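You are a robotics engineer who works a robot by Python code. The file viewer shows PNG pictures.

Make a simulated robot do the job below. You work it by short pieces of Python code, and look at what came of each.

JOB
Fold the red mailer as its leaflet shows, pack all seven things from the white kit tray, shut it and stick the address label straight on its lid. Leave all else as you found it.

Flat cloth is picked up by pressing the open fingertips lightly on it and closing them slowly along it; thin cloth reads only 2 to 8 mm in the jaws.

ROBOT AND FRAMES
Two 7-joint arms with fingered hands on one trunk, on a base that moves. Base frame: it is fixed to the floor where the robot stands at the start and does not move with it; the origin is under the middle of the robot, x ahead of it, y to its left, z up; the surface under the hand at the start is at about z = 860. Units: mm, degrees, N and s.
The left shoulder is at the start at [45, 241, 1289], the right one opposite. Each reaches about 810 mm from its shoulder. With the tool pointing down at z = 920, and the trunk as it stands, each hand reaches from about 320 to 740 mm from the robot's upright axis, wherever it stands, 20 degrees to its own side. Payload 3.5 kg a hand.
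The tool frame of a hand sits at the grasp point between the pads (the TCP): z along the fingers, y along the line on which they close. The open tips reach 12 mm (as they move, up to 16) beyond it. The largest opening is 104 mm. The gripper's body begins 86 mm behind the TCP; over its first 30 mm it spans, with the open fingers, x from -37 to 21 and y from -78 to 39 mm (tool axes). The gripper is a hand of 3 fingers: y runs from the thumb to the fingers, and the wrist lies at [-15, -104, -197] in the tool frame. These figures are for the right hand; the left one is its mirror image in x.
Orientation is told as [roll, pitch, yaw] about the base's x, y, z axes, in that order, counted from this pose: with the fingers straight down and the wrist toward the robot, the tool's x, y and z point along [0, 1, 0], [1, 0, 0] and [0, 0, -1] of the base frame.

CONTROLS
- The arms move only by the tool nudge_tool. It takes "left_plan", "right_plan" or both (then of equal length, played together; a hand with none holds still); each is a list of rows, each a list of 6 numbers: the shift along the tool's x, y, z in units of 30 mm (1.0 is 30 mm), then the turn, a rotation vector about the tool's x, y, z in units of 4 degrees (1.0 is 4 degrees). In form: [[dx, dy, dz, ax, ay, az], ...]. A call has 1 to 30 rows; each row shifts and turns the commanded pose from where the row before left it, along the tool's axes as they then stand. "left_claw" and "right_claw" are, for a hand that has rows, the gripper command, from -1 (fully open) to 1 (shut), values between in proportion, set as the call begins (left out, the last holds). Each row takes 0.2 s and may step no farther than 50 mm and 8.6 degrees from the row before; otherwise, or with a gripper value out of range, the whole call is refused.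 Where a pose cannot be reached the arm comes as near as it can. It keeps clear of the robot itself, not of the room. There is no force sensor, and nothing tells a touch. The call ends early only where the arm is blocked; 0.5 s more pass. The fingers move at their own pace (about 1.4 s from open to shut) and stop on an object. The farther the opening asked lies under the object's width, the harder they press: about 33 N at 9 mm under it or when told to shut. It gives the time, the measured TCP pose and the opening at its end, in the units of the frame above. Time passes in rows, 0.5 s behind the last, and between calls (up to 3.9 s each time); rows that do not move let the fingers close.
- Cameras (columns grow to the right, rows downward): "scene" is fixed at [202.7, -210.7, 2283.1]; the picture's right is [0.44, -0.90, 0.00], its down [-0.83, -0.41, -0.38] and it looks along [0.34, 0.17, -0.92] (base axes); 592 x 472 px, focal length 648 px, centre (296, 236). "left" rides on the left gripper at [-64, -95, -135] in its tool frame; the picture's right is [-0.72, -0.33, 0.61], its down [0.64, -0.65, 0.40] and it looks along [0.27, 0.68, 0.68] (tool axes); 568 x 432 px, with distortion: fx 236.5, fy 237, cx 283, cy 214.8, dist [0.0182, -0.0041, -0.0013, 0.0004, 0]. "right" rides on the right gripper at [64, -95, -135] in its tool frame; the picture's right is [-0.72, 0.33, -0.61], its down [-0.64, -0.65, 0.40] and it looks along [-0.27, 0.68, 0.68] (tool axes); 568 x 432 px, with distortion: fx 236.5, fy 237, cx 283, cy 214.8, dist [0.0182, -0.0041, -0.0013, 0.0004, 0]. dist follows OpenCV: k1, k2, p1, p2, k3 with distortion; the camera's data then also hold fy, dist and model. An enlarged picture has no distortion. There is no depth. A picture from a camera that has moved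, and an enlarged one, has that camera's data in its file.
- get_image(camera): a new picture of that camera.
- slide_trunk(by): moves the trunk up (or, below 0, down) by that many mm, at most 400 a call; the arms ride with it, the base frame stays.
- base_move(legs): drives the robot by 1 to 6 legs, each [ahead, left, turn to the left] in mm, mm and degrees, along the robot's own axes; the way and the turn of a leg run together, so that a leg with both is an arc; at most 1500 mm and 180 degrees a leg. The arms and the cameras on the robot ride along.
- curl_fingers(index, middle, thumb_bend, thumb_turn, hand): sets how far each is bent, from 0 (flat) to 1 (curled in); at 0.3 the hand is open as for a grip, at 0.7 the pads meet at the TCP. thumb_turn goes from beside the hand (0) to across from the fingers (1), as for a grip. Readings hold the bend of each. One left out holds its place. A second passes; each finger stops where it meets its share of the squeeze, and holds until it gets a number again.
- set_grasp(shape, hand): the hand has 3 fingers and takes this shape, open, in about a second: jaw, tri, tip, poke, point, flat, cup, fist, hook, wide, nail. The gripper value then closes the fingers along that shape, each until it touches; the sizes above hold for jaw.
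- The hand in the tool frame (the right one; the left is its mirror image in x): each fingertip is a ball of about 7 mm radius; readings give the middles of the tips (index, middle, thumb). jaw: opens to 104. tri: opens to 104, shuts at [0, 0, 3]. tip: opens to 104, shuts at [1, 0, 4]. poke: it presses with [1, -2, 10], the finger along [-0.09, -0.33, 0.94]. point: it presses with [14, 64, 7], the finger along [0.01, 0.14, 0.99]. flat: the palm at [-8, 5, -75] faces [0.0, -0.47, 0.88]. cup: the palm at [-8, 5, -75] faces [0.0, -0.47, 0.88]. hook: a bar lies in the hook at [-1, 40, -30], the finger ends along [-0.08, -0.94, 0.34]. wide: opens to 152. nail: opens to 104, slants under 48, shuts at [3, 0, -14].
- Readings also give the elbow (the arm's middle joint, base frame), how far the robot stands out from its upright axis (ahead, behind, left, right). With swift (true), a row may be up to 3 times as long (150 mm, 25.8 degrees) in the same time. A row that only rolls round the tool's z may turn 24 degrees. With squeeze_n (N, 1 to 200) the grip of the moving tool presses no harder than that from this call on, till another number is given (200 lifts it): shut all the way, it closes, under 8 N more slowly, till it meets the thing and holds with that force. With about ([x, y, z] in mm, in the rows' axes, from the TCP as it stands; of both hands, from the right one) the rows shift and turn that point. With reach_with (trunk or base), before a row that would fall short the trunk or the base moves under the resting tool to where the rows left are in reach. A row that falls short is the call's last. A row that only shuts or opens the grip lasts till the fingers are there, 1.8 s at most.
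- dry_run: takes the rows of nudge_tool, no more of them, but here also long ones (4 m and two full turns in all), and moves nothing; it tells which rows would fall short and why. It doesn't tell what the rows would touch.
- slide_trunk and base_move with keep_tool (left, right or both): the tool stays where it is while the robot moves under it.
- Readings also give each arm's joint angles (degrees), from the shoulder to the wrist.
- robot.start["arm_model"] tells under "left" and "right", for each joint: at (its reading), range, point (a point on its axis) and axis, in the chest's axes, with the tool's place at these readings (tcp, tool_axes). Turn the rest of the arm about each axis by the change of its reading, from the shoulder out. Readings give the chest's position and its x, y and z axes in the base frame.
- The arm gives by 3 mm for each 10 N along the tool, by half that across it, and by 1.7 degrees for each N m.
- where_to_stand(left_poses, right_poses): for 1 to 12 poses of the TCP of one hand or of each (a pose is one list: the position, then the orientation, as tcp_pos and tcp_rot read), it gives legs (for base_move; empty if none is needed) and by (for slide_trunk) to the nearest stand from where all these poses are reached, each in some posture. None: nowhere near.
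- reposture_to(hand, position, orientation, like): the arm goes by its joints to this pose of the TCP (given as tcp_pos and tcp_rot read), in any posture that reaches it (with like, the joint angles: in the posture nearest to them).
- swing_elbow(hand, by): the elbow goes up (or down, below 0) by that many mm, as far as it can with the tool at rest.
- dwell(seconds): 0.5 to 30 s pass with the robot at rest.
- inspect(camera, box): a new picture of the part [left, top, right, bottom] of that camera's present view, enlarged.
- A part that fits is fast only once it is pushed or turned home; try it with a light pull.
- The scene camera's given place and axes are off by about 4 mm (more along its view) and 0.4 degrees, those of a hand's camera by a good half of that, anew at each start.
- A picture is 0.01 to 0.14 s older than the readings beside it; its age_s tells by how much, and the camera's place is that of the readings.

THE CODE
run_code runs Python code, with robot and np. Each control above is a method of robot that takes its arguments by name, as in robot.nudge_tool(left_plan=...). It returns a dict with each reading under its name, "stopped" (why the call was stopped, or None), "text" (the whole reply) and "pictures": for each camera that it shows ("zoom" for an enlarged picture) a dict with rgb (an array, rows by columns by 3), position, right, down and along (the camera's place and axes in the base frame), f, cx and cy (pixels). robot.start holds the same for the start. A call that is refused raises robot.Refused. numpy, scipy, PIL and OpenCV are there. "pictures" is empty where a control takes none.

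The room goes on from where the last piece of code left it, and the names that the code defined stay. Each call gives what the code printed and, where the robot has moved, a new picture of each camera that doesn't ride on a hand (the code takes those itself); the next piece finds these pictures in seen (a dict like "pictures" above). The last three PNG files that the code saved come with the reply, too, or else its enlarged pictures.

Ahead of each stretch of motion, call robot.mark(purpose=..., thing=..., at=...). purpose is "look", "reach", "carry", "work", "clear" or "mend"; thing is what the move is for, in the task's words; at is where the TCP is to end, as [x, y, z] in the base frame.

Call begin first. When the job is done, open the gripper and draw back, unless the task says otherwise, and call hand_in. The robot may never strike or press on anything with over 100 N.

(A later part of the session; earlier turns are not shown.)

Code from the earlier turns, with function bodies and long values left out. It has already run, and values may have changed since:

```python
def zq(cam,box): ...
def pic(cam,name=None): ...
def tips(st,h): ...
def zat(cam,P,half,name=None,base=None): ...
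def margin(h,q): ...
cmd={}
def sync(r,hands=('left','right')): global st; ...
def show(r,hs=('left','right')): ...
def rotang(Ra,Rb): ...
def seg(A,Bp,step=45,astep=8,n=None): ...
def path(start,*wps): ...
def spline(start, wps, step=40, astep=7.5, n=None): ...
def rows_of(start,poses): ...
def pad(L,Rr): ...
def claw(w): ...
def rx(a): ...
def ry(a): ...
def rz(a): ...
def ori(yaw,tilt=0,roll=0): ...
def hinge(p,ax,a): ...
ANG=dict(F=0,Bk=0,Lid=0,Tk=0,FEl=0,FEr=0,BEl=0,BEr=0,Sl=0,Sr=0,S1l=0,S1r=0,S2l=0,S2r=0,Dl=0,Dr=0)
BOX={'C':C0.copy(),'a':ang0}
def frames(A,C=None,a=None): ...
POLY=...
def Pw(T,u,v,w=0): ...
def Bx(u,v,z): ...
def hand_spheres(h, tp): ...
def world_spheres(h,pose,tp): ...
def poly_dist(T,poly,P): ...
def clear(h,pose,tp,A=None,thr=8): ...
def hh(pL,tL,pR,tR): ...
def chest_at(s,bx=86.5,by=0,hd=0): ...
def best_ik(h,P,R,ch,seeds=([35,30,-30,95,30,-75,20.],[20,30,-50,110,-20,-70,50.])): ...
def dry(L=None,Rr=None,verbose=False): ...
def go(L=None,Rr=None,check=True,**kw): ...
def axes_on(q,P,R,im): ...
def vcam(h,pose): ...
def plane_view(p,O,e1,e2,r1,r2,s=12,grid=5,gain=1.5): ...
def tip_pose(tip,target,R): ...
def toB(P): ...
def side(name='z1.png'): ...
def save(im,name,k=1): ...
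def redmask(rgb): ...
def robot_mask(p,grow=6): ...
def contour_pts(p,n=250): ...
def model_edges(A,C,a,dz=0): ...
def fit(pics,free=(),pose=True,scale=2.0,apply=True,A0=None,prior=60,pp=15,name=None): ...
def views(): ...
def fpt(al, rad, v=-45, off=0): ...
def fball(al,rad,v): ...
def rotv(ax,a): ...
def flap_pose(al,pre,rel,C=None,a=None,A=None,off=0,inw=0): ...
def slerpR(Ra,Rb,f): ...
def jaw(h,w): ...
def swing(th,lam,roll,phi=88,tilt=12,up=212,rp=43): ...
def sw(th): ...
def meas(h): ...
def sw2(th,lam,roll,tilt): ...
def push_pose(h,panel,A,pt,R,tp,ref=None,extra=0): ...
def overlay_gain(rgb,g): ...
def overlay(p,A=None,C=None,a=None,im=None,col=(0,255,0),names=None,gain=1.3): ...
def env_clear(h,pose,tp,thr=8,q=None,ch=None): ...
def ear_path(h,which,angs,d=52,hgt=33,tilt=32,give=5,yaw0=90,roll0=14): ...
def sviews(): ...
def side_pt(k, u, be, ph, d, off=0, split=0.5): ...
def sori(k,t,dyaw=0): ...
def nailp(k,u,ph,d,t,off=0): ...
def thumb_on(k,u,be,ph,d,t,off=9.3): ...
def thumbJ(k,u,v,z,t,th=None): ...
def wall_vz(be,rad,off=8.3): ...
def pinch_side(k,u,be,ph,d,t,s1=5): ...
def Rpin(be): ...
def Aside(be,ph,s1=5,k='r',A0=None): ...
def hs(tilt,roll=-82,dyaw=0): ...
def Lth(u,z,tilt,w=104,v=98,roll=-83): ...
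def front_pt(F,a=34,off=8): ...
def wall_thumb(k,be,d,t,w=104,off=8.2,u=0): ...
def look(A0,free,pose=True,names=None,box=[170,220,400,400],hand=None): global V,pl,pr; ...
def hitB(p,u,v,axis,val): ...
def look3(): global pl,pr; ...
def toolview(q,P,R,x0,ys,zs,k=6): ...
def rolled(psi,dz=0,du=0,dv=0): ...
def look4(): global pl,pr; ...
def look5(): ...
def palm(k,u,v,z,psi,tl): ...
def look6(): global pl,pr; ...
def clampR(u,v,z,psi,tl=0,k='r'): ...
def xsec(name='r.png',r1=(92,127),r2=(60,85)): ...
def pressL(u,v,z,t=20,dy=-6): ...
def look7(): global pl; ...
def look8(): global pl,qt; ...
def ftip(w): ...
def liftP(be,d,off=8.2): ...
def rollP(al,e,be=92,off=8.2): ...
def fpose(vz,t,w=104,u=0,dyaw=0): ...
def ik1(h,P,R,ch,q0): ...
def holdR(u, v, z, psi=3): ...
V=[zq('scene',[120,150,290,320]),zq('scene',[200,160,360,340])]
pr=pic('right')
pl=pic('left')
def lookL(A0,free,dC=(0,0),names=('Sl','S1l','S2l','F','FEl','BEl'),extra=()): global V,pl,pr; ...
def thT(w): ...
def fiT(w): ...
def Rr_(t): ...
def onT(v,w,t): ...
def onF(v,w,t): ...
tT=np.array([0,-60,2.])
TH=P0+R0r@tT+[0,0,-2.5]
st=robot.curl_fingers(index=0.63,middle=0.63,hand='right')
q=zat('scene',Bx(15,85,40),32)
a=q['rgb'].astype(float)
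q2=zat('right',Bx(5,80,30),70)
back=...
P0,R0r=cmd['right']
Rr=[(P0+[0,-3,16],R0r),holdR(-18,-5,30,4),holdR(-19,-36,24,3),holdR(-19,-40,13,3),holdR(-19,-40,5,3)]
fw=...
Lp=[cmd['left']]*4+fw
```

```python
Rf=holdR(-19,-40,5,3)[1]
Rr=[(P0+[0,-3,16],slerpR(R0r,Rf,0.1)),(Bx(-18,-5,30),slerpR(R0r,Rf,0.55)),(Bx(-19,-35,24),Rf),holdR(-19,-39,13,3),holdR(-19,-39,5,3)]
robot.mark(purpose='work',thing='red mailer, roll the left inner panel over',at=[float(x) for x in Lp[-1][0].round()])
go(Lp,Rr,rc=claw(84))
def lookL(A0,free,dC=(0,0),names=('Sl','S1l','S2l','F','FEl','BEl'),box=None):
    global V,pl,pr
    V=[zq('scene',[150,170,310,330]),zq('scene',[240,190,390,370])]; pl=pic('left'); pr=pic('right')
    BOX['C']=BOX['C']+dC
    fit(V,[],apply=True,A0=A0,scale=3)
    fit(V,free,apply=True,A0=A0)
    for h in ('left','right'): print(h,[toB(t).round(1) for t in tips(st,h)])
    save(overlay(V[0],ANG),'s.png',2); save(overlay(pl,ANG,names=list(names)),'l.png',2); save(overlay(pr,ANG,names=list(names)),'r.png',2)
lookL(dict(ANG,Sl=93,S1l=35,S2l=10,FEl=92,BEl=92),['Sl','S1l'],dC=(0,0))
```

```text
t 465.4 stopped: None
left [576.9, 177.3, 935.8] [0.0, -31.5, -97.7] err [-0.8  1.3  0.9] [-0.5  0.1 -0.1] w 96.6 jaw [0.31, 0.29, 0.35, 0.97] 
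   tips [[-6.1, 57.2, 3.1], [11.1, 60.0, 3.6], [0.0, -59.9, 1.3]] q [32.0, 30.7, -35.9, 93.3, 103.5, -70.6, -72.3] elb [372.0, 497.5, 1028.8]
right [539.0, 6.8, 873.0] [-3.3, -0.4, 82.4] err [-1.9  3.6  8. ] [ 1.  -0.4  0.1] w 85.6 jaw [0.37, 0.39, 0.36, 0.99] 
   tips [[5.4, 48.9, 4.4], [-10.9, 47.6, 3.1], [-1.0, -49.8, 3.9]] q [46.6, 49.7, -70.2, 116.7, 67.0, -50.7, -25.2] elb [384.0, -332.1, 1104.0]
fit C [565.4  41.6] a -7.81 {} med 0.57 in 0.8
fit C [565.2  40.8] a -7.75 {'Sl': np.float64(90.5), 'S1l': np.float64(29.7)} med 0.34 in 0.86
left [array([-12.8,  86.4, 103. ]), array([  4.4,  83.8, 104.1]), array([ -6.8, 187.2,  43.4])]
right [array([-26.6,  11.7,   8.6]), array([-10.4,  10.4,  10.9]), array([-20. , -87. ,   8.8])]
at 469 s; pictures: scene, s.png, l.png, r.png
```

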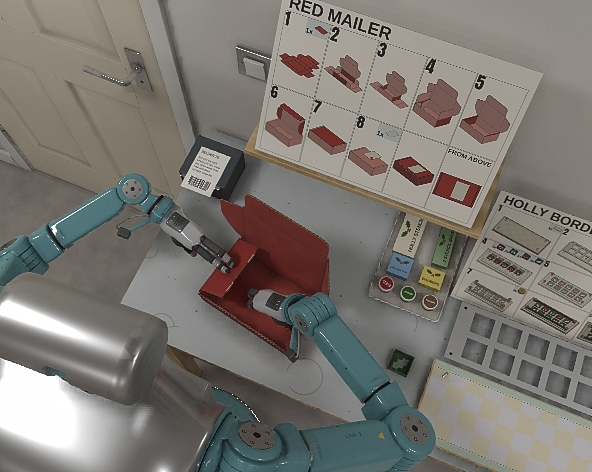

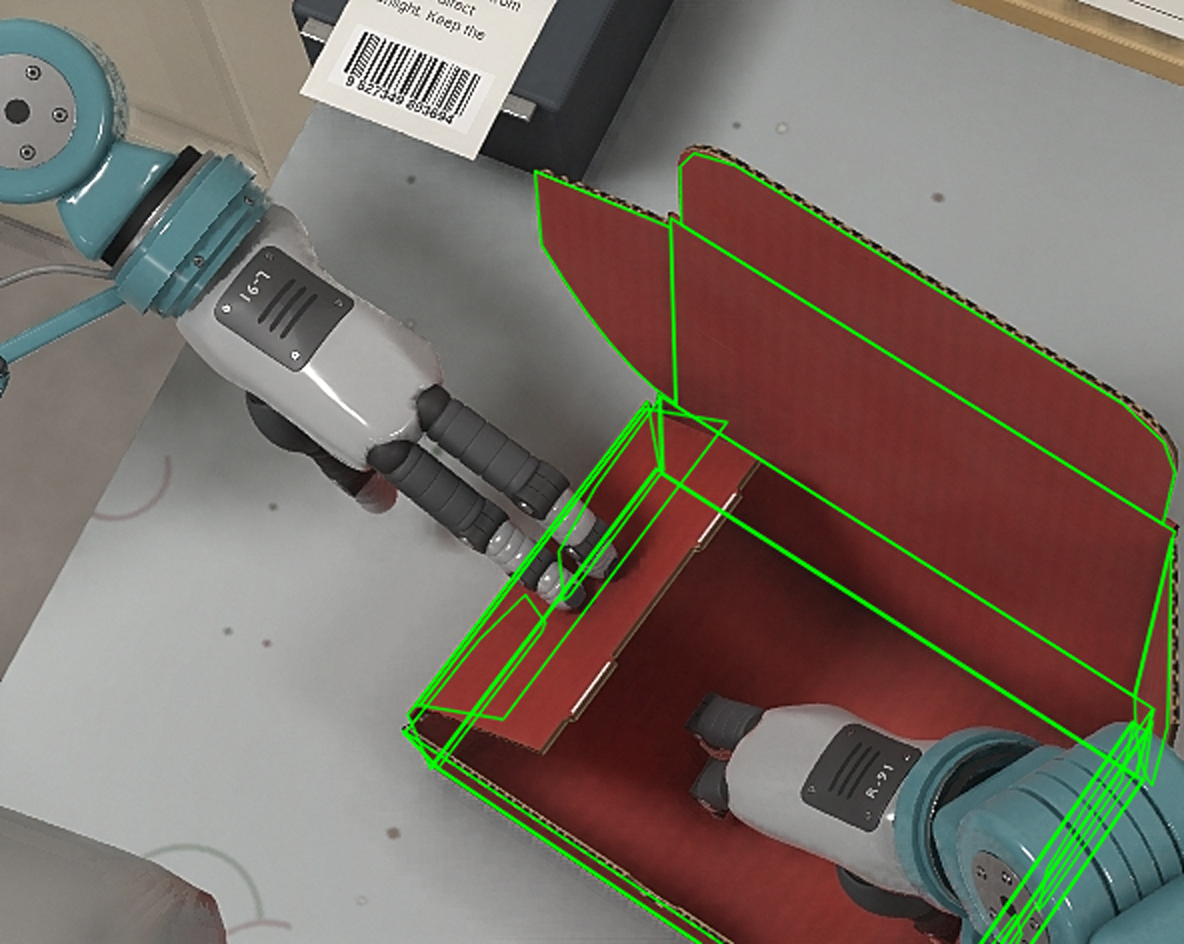

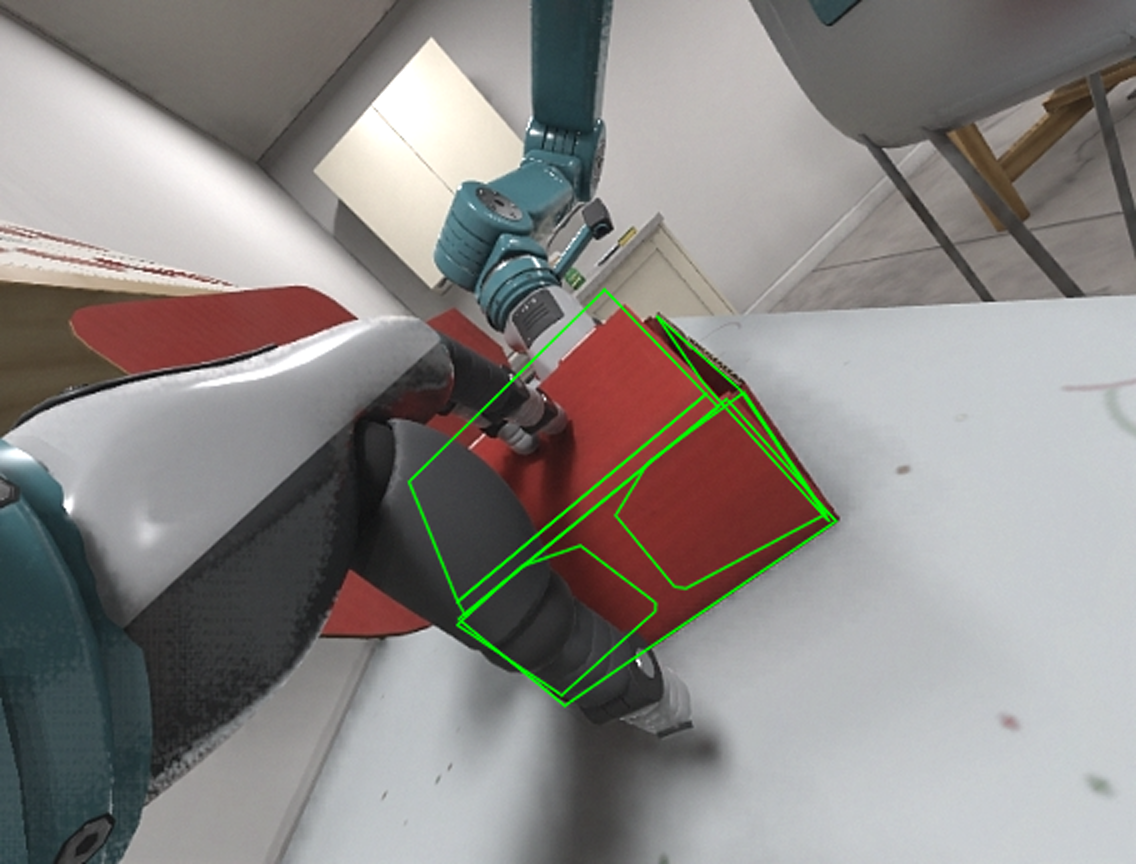

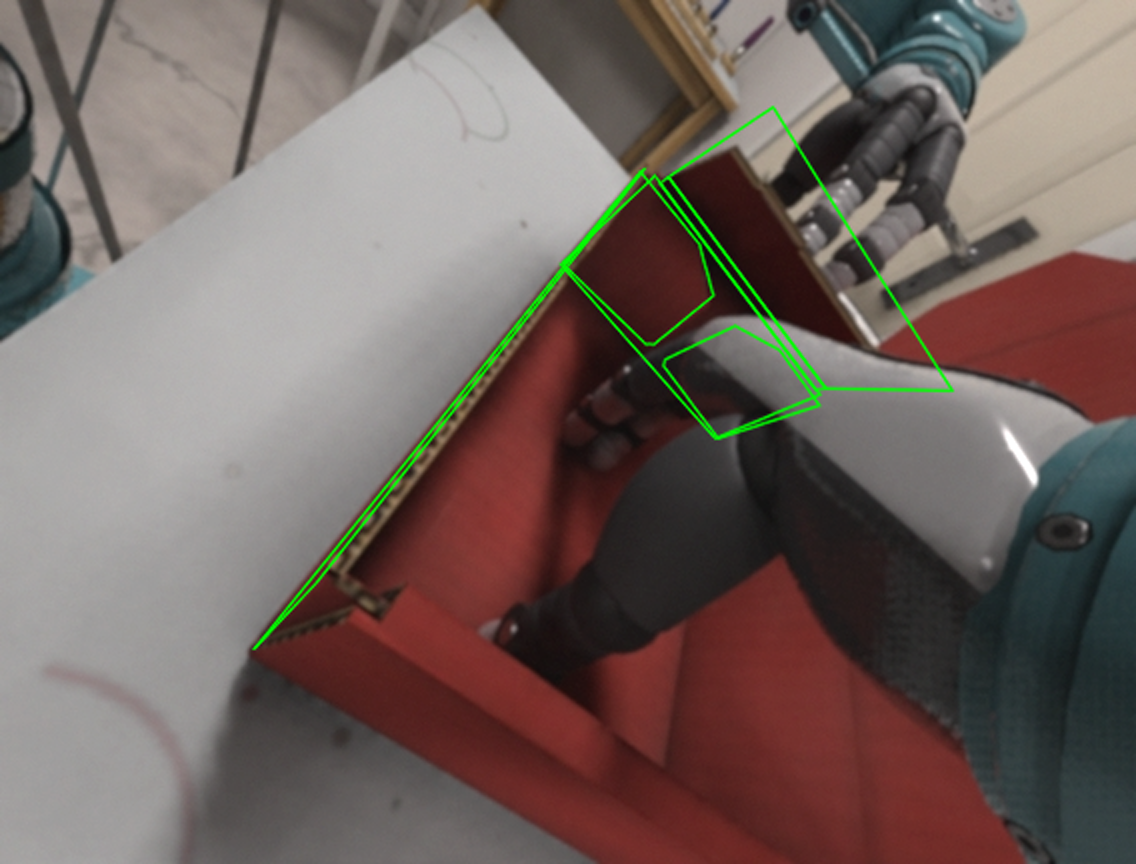

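```python
A,_,_=fit(V,['Sl','S1l'],A0=dict(ANG,Sl=91,S1l=52,S2l=8),pose=False)
q=zat('left',Bx(-72,113,73),24,base=pl); save(np.clip(q['rgb']*1.3,0,255).astype(np.uint8),'l.png',2)
q2=zat('right',Bx(-72,113,73),24,base=pr); save(np.clip(q2['rgb']*1.6,0,255).astype(np.uint8),'r.png',2)
q3=zat('scene',Bx(-72,110,73),16); save(np.clip(q3['rgb']*1.5,0,255).astype(np.uint8),'s.png',2)
```

```text
fit C [565.2  40.8] a -7.75 {'Sl': np.float64(90.5), 'S1l': np.float64(52.8)} med 0.33 in 0.85
at 474 s; pictures: l.png, r.png, s.png
```

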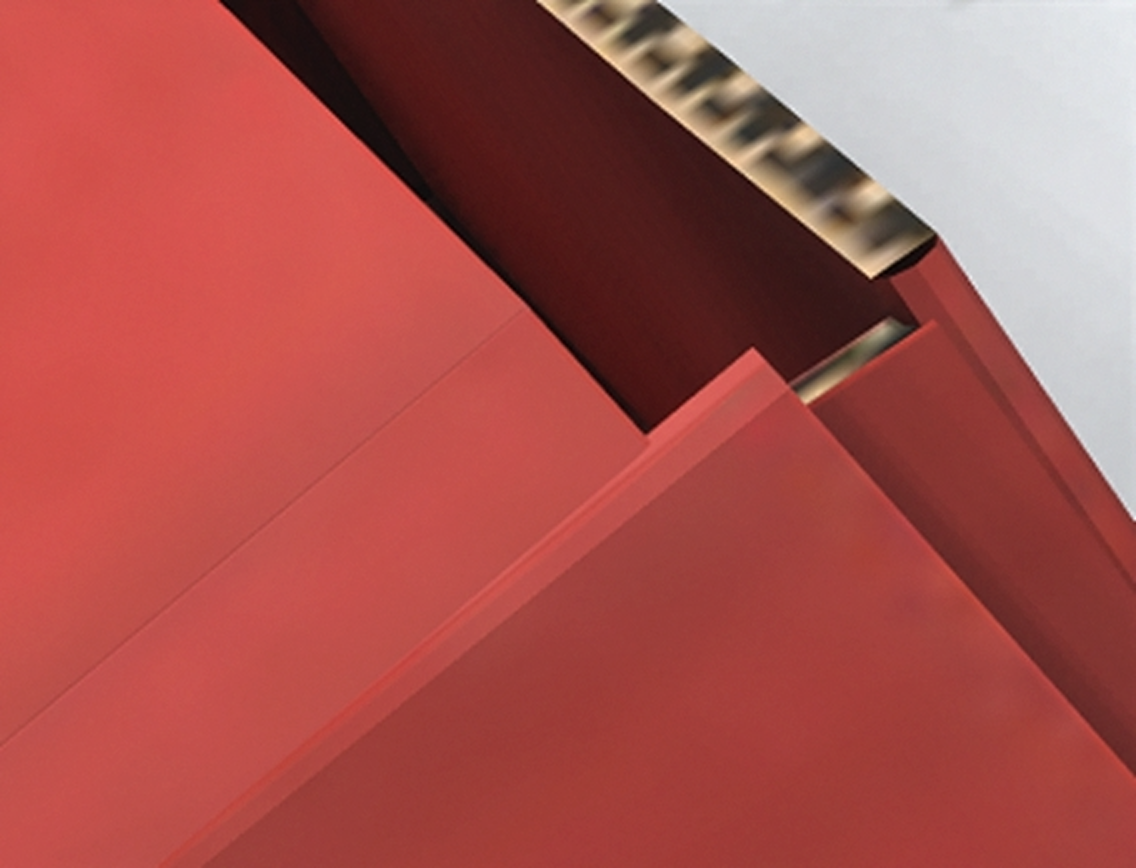

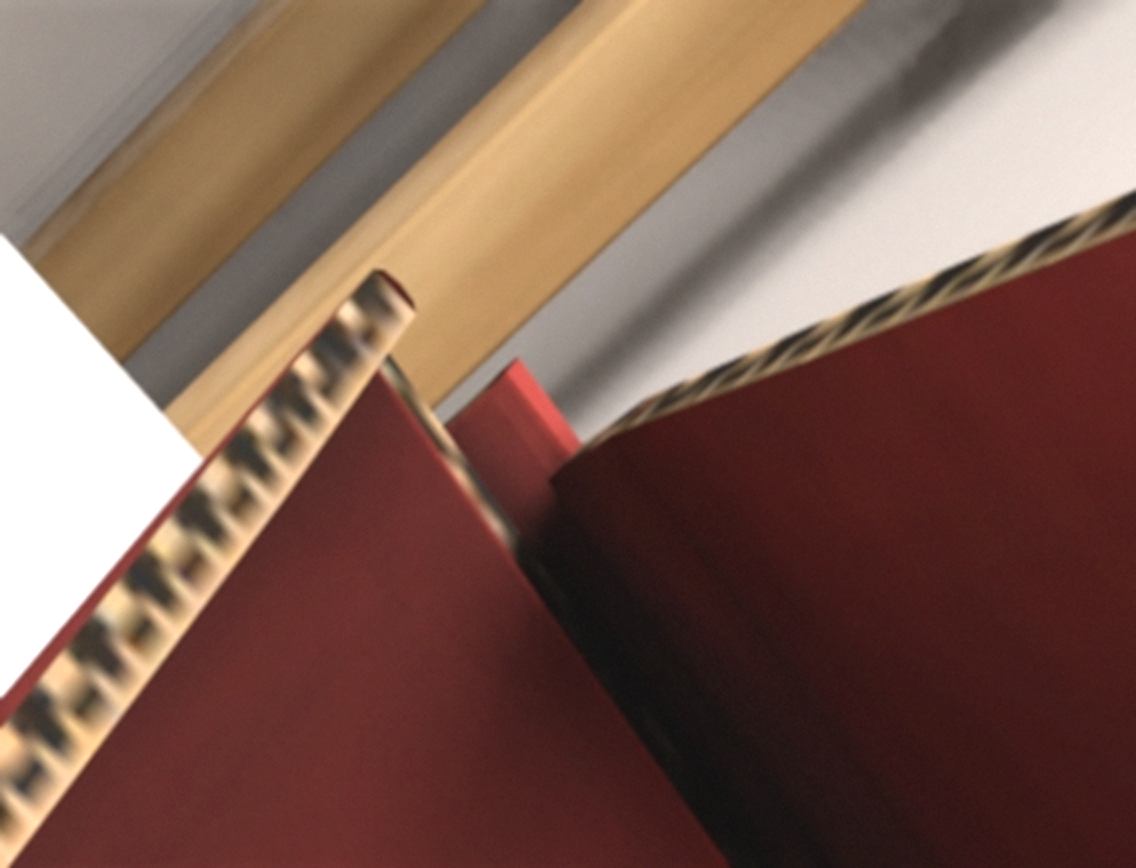

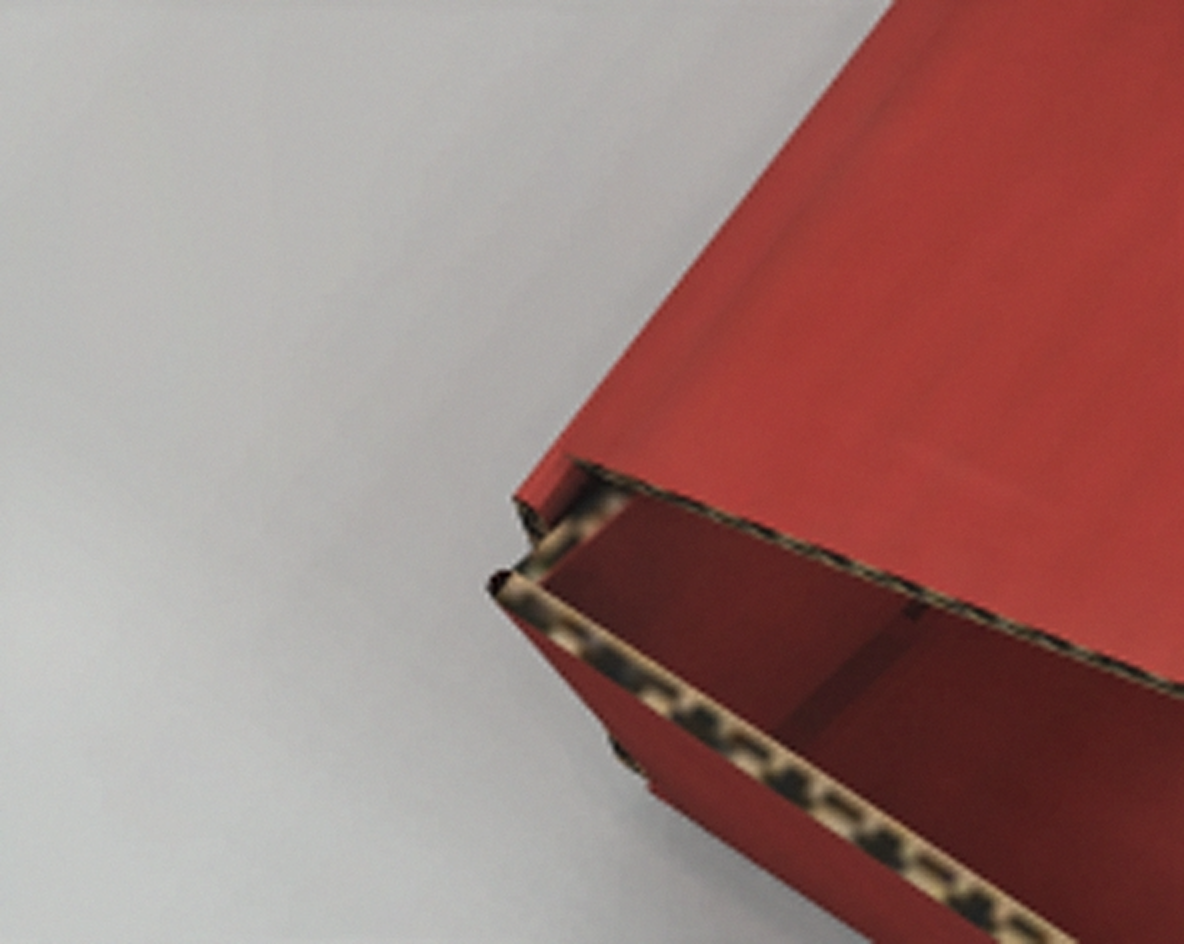

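```python
be=90.5
S1=[(58,43,29,89),(67,45,26,74),(77,47,23,60),(88,49,20,58)]
L1=[fpose(rollP(al,e,be),t,w=w,u=-2) for al,e,t,w in S1]
S2=[(99,51,17),(110,52,14),(120,53,11),(130,54,8),(139,55,5),(147,55,3)]
L2=[fpose(rollP(al,e,be),t,w=58,u=-2) for al,e,t in S2]
for p,(al,w) in zip(L1+L2,[(s[0],s[3]) for s in S1]+[(s[0],58) for s in S2]):
    A=dict(ANG,Sl=be,S1l=min(al-5,110),S2l=al-min(al-5,110))
    print(al,toB(p[0]+p[1]@ftip(w)).round(),toB(p[0]+p[1]@thT(w)).round(),clear('left',p,jaw('left',w),A,thr=3),hh(p,jaw('left',w),meas('right'),st['right_fingertips']))
robot.mark(purpose='work',thing='red mailer, roll the left inner panel over',at=[float(x) for x in L2[-1][0].round()])
go(L1+L2,None,lc=claw(58))
def lookL(A0,free,dC=(0,0),names=('Sl','S1l','S2l','F','FEl','BEl'),pose=True):
    global V,pl,pr
    V=[zq('scene',[150,170,310,330]),zq('scene',[240,190,390,370])]; pl=pic('left'); pr=pic('right')
    BOX['C']=BOX['C']+dC
    if pose: fit(V,[],apply=True,A0=A0,scale=3)
    fit(V,free,apply=True,A0=A0,pose=pose)
    for h in ('left','right'): print(h,[toB(t).round(1) for t in tips(st,h)])
    save(overlay(V[0],ANG,names=list(names)+['Lid','Dl']),'s.png',2)
    q=zat('left',Bx(-72,113,68),45,base=pl); save(overlay(q,ANG,names=list(names),gain=1.3),'l.png',2)
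    q=zat('right',Bx(-30,95,30),70,base=pr); save(overlay(q,ANG,names=list(names),gain=1.7),'r.png',2)
lookL(dict(ANG,Sl=90,S1l=110,S2l=35),[])
```

```text
58 [ -2.  83. 100.] [ -5. 174.  51.] S2l-tipI:0.1 S2l-tipM:0.1 (57, 'tipI', 'finger')
67 [-2. 77. 95.] [ -5. 157.  57.] S2l-tipI:0.1 S2l-tipM:0.1 (49, 'tipI', 'finger')
77 [-2. 71. 89.] [ -5. 141.  60.] S2l-tipI:0.1 S2l-tipM:0.1 (41, 'tipI', 'finger')
88 [-2. 67. 80.] [ -4. 136.  56.] S2l-tipI:0.1 S2l-tipM:0.1 (32, 'tipI', 'finger')
99 [-2. 64. 70.] [ -5. 134.  50.] S2l-tipI:0.1 S2l-tipM:0.1 (26, 'tipI', 'finger')
110 [-2. 64. 60.] [ -4. 135.  43.] S2l-tipI:0.1 S2l-tipM:0.1 (18, 'finger', 'finger')
120 [-2. 65. 51.] [ -5. 137.  38.] S2l-tipI:-0.3 S2l-tipM:-0.3 (15, 'finger', 'finger')
130 [-2. 68. 43.] [ -4. 141.  34.] S2l-tipI:-0.3 S2l-tipM:-0.3 (14, 'finger', 'finger')
139 [-2. 72. 36.] [ -5. 145.  31.] S2l-tipI:-0.3 S2l-tipM:-0.3 (12, 'finger', 'finger')
147 [-2. 77. 31.] [ -5. 150.  28.] S2l-tipI:-0.2 S2l-tipM:-0.2 (15, 'finger', 'finger')
t 477.7 stopped: None
left [575.5, 152.2, 894.5] [-0.1, -3.1, -97.8] err [-0.4 -1.   1.2] [-0.1  0.1 -0.1] w 59.7 jaw [0.47, 0.48, 0.46, 1.0] 
   tips [[-6.4, 36.2, 4.1], [10.9, 35.9, 4.7], [0.2, -36.6, 2.7]] q [43.6, 25.8, -53.1, 98.0, 74.8, -73.4, -47.2] elb [421.2, 469.0, 1049.4]
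fit C [565.1  41.1] a -7.71 {} med 0.6 in 0.84
fit C [564.9  41. ] a -7.74 {} med 0.58 in 0.83
left [array([-11. ,  75.2,  32.4]), array([ 6.3, 75.5, 31.7]), array([ -4.3, 148. ,  29.8])]
right [array([-26.3,  11.4,   8.6]), array([-10.1,  10.2,  10.8]), array([-19.6, -85.6,  10.3])]
at 478 s; pictures: scene, s.png, l.png, r.png
```

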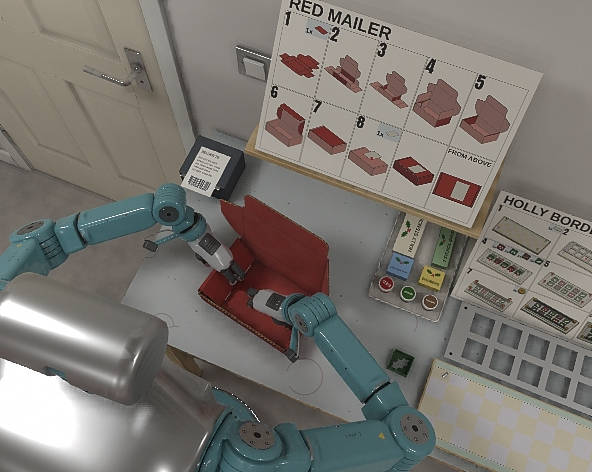

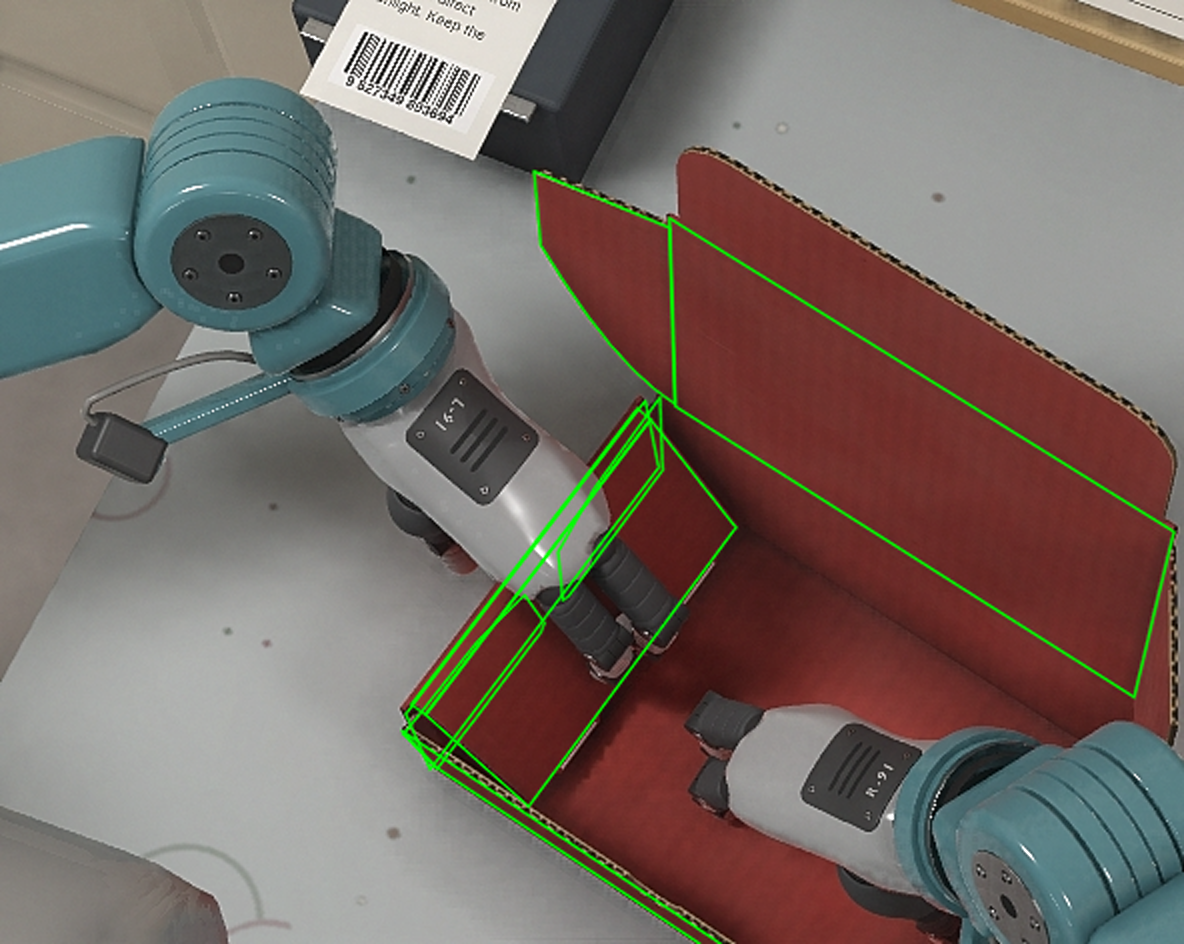

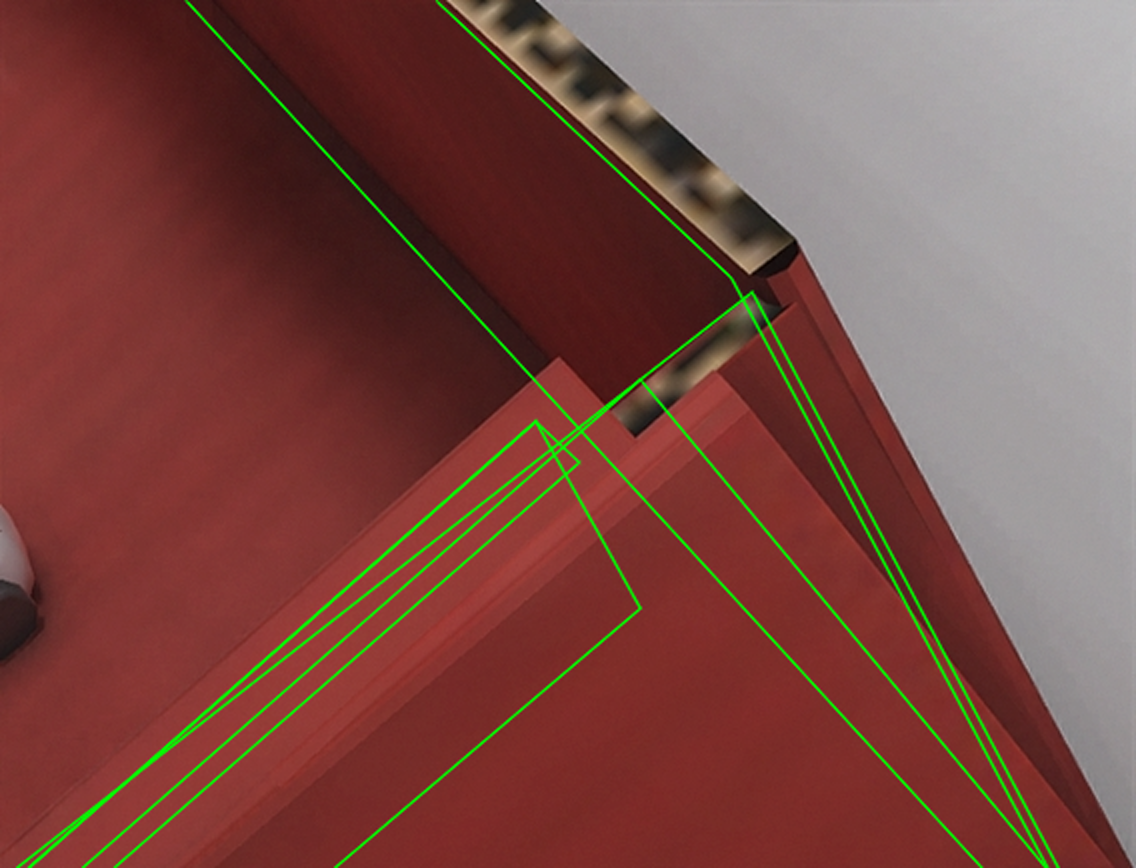

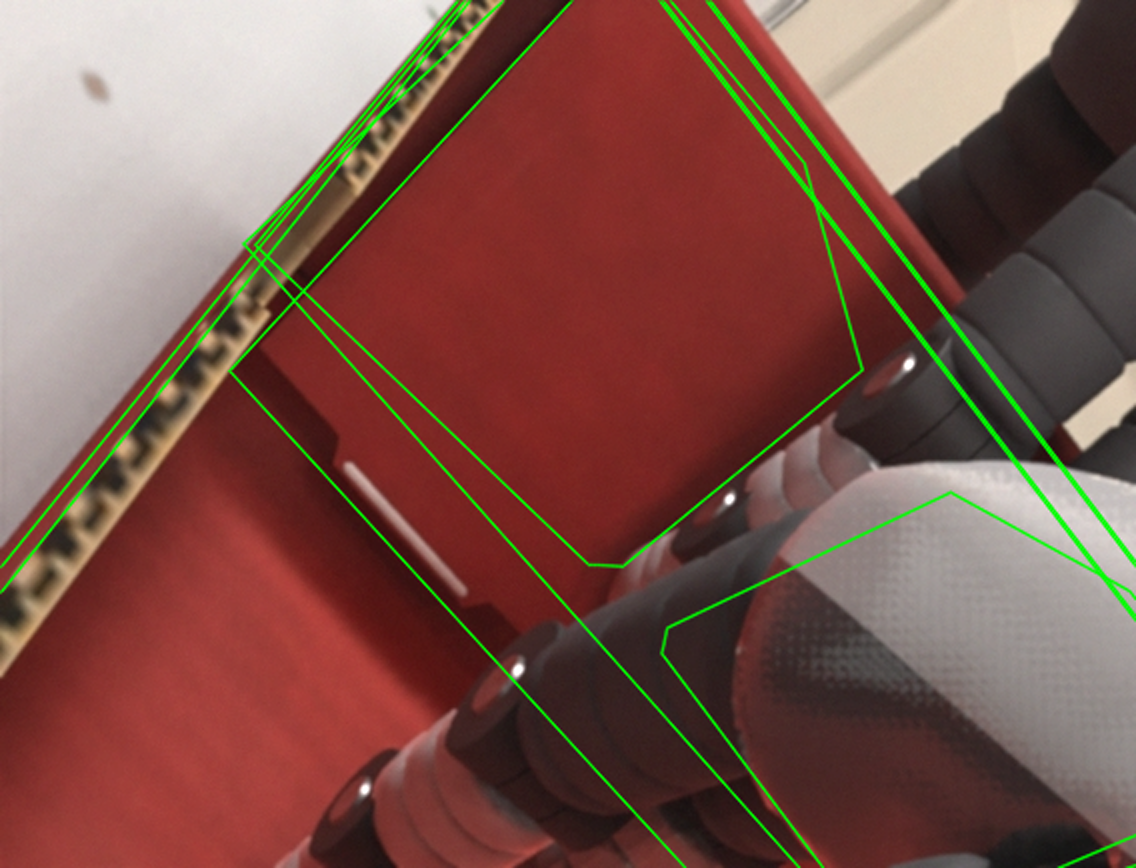

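```python
print(POLY['S1l'],POLY['S2l'])
ev=rz(BOX['a'])[:,1]
q3=zat('scene',Bx(-72,105,68),16); im=plane_view(q3,Bx(-71.5,0,0),ev,np.array([0,0,1.]),(85,125),(50,80),s=24,gain=1.6); save(im,'s.png')
q2=zat('right',Bx(-72,105,66),24,base=pr); im=plane_view(q2,Bx(-71.5,0,0),ev,np.array([0,0,1.]),(85,125),(50,80),s=24,gain=1.6); save(im,'r.png')
save(np.clip(q3['rgb']*1.5,0,255).astype(np.uint8),'l.png',2)
print(toB(pl['position']),toB(pr['position']))
```

```text
[(-71.5, 185.6), (71.5, 185.6), (71.3, 192.3), (-71.3, 192.3)] [(-71.3, 192.3), (71.3, 192.3), (68.6, 259.3), (-68.6, 259.3)]
[-70.72 213.82 164.34] [ -92.07 -134.72  145.88]
at 478 s; pictures: s.png, r.png, l.png
```

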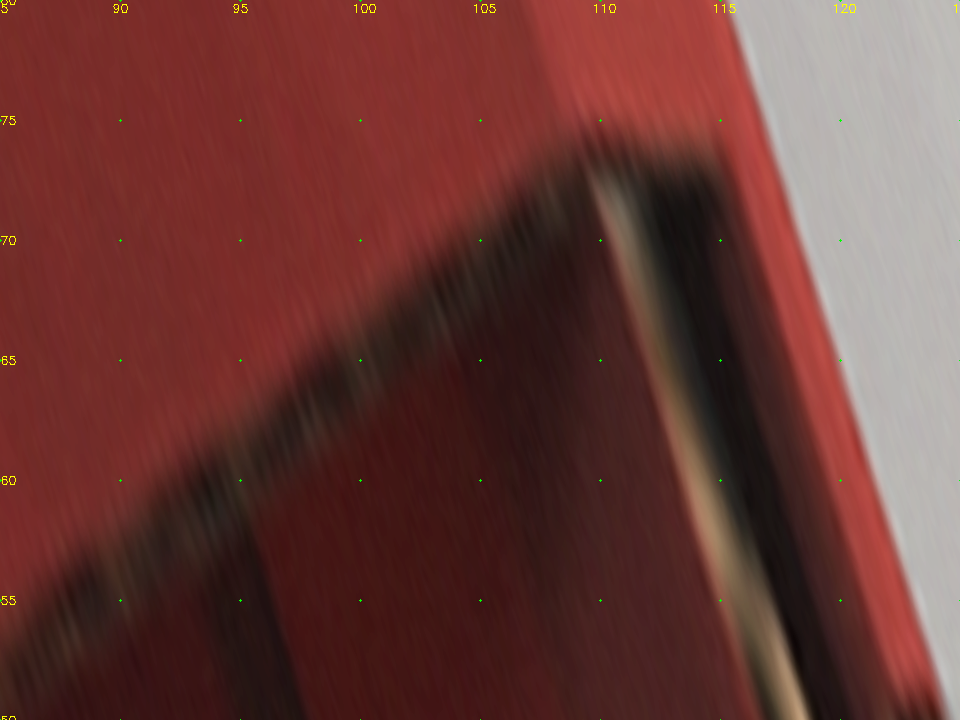

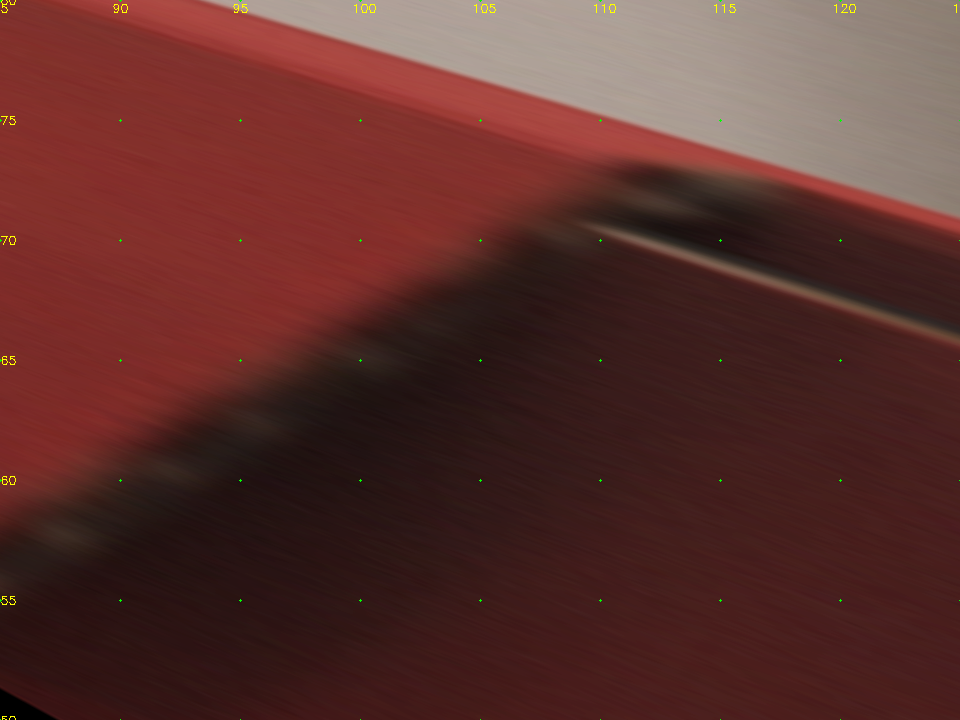

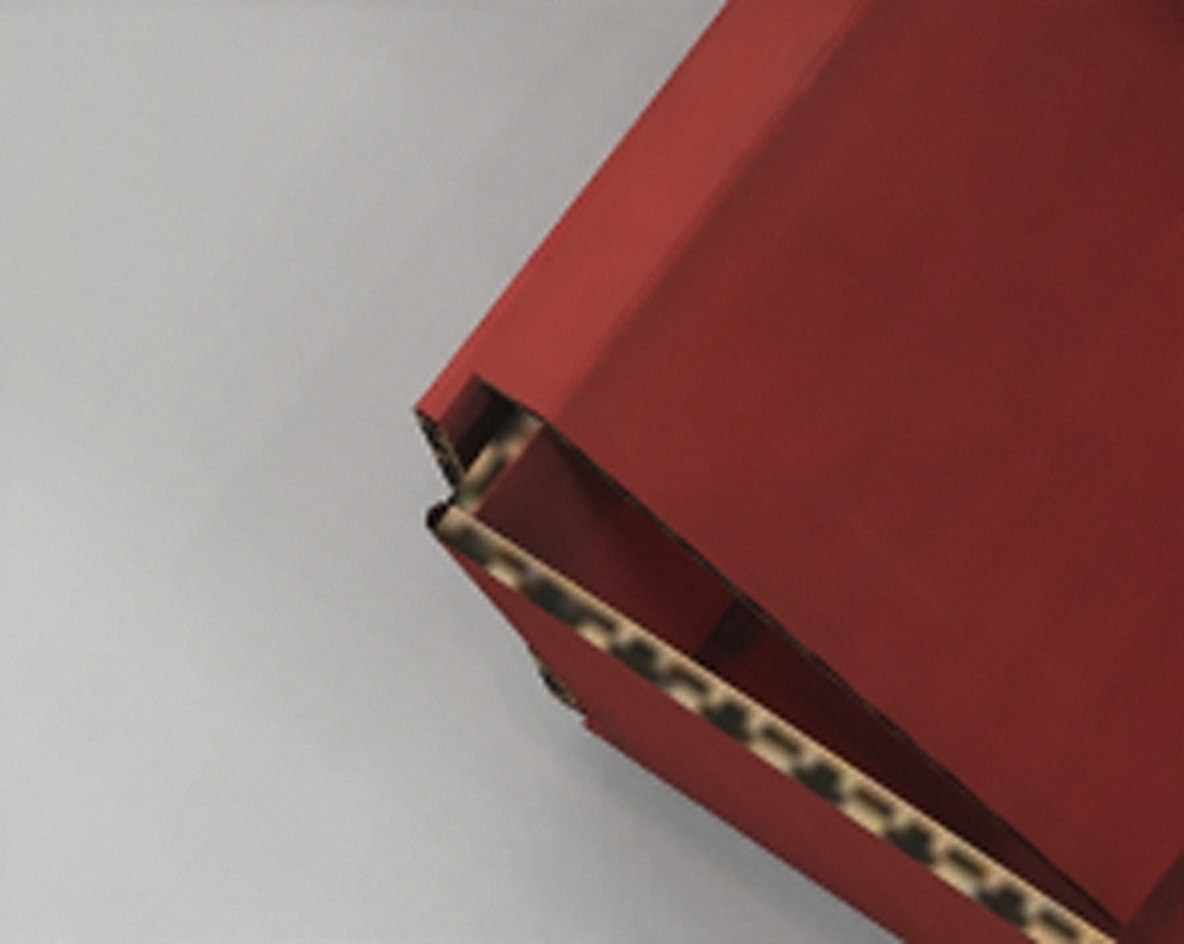

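```python
ANG.update(Sl=89,S1l=82,S2l=60)
Lp=[(Bx(-4,v,z),sori('l',t)) for v,z,t in ((112,31,2.5),(112,28,1.5),(111.5,25.5,0.5),(111,24,0),(110.5,23,0))]
robot.mark(purpose='work',thing='red mailer, lock the left tabs',at=[float(x) for x in Lp[-1][0].round()])
go(Lp,None,lc=1,squeeze_n=200)
st=robot.dwell(seconds=2); show(st,['left'])
def xsL(name='s.png'):
    q3=zat('scene',Bx(-72,105,68),16); im=plane_view(q3,Bx(-71.5,0,0),rz(BOX['a'])[:,1],np.array([0,0,1.]),(90,125),(55,80),s=24,gain=1.6); save(im,name)
V=[zq('scene',[150,170,310,330]),zq('scene',[240,190,390,370])]; pr=pic('right'); pl=pic('left')
fit(V,['F','Bk'],A0=dict(ANG,Sl=90,S1l=88,S2l=92))
print([toB(t).round(1) for t in tips(st,'left')])
xsL(); q=zat('right',Bx(-40,105,8),40,base=pr); save(np.clip(q['rgb']*1.9,0,255).astype(np.uint8),'r.png',2); save(pl['rgb'],'l.png',2)
```

```text
t 479.2 stopped: None
left [575.2, 151.5, 884.0] [0.0, -0.5, -97.7] err [-0.7  0.5  1. ] [-0.5  0.1  0. ] w 49.5 jaw [0.45, 0.48, 0.53, 1.0] 
   tips [[-5.8, 39.3, 3.9], [10.9, 35.9, 4.7], [-0.4, -24.2, 3.4]] q [44.1, 24.6, -54.9, 97.1, 71.9, -73.8, -45.8] elb [422.9, 463.2, 1048.7]
t 481.7 stopped: None
left [574.8, 150.9, 883.4] [-0.2, -0.3, -97.7] err [-1.1 -0.1  0.4] [-0.3  0.2  0. ] w 38.2 jaw [0.49, 0.49, 0.65, 1.0] 
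   tips [[-5.0, 35.0, 3.8], [11.0, 34.4, 4.2], [-0.5, -12.7, 1.6]] q [44.1, 24.6, -54.9, 97.1, 71.9, -73.8, -45.8] elb [422.9, 463.2, 1048.7]
fit C [565.3  41. ] a -7.78 {'F': np.float64(83.9), 'Bk': np.float64(84.8)} med 0.46 in 0.83
[array([-10.4,  75.2,  19.8]), array([ 5.6, 75.8, 19.3]), array([ -6. , 122.9,  21.7])]
at 483 s; pictures: scene, s.png, r.png, l.png
```

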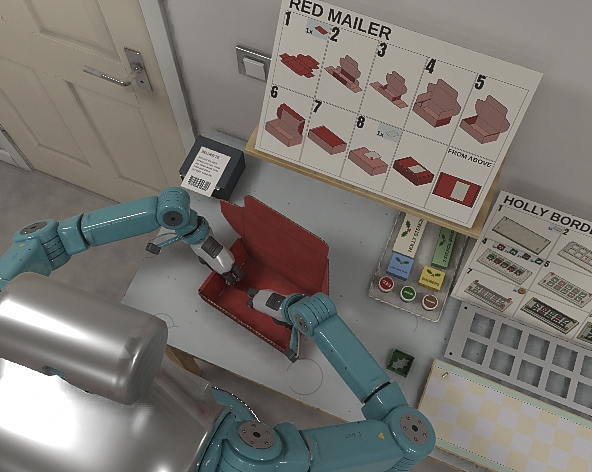

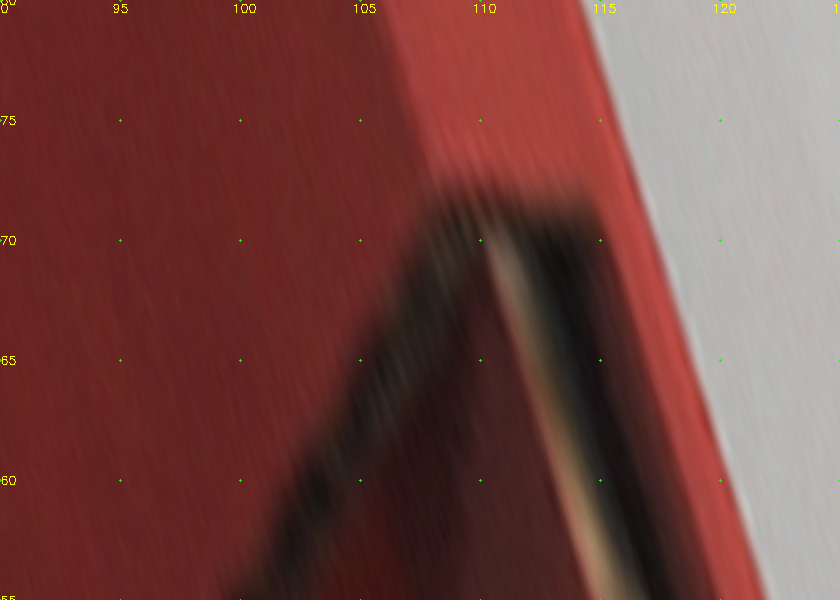

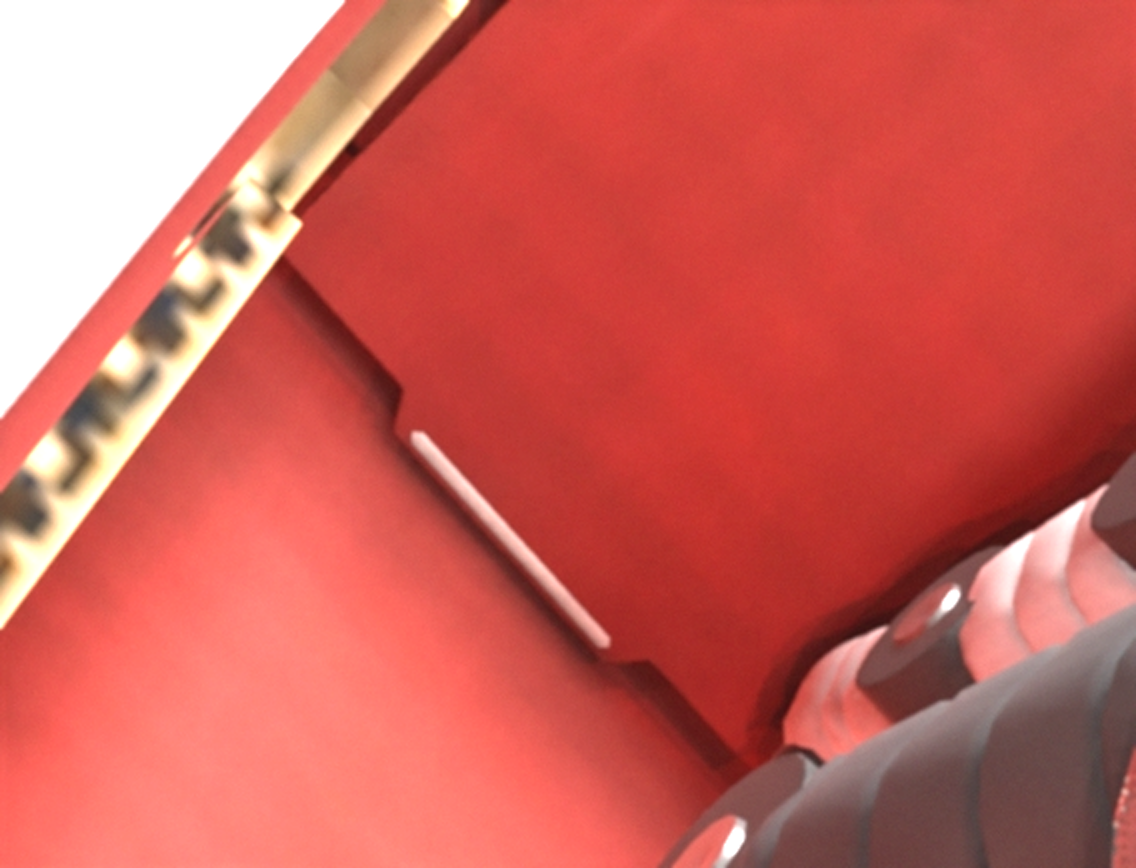

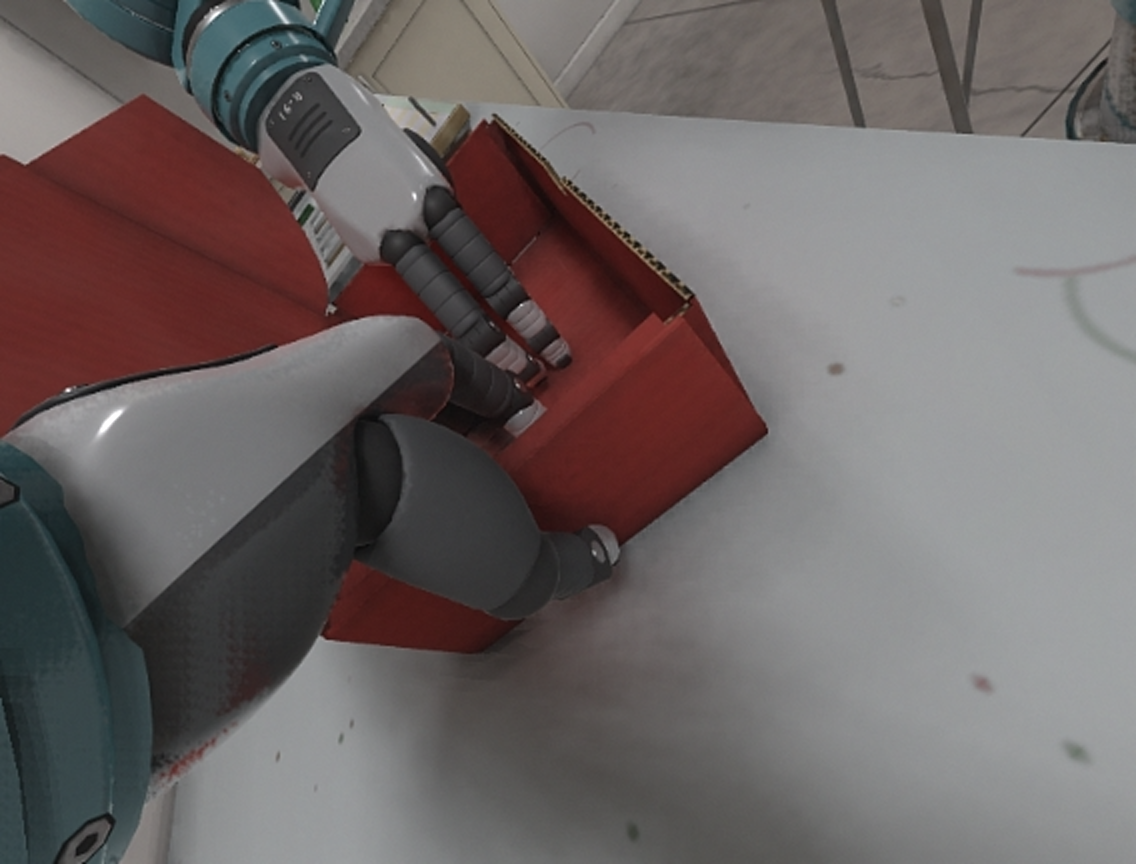

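```python
st=robot.dwell(seconds=3); show(st,['left'])
pr=pic('right'); print([toB(t).round(1) for t in tips(st,'left')])
xsL(); q=zat('right',Bx(-40,105,8),40,base=pr); save(np.clip(q['rgb']*1.9,0,255).astype(np.uint8),'r.png',2)
```

```text
t 485.8 stopped: None
left [576.5, 156.6, 882.1] [-0.1, 0.2, -97.5] err [ 0.6  5.6 -0.9] [0.2 0.1 0.2] w 13.6 jaw [0.64, 0.63, 0.72, 1.0] 
   tips [[-5.3, 16.6, 1.8], [10.6, 18.4, 1.8], [-0.2, -1.0, 1.9]] q [44.1, 25.1, -54.8, 97.0, 71.9, -74.1, -46.0] elb [422.4, 466.7, 1050.6]
[array([-9.7, 99.4, 20.3]), array([ 6.2, 97.7, 20.2]), array([ -4.7, 117.1,  20.2])]
at 486 s; pictures: scene, s.png, r.png
```

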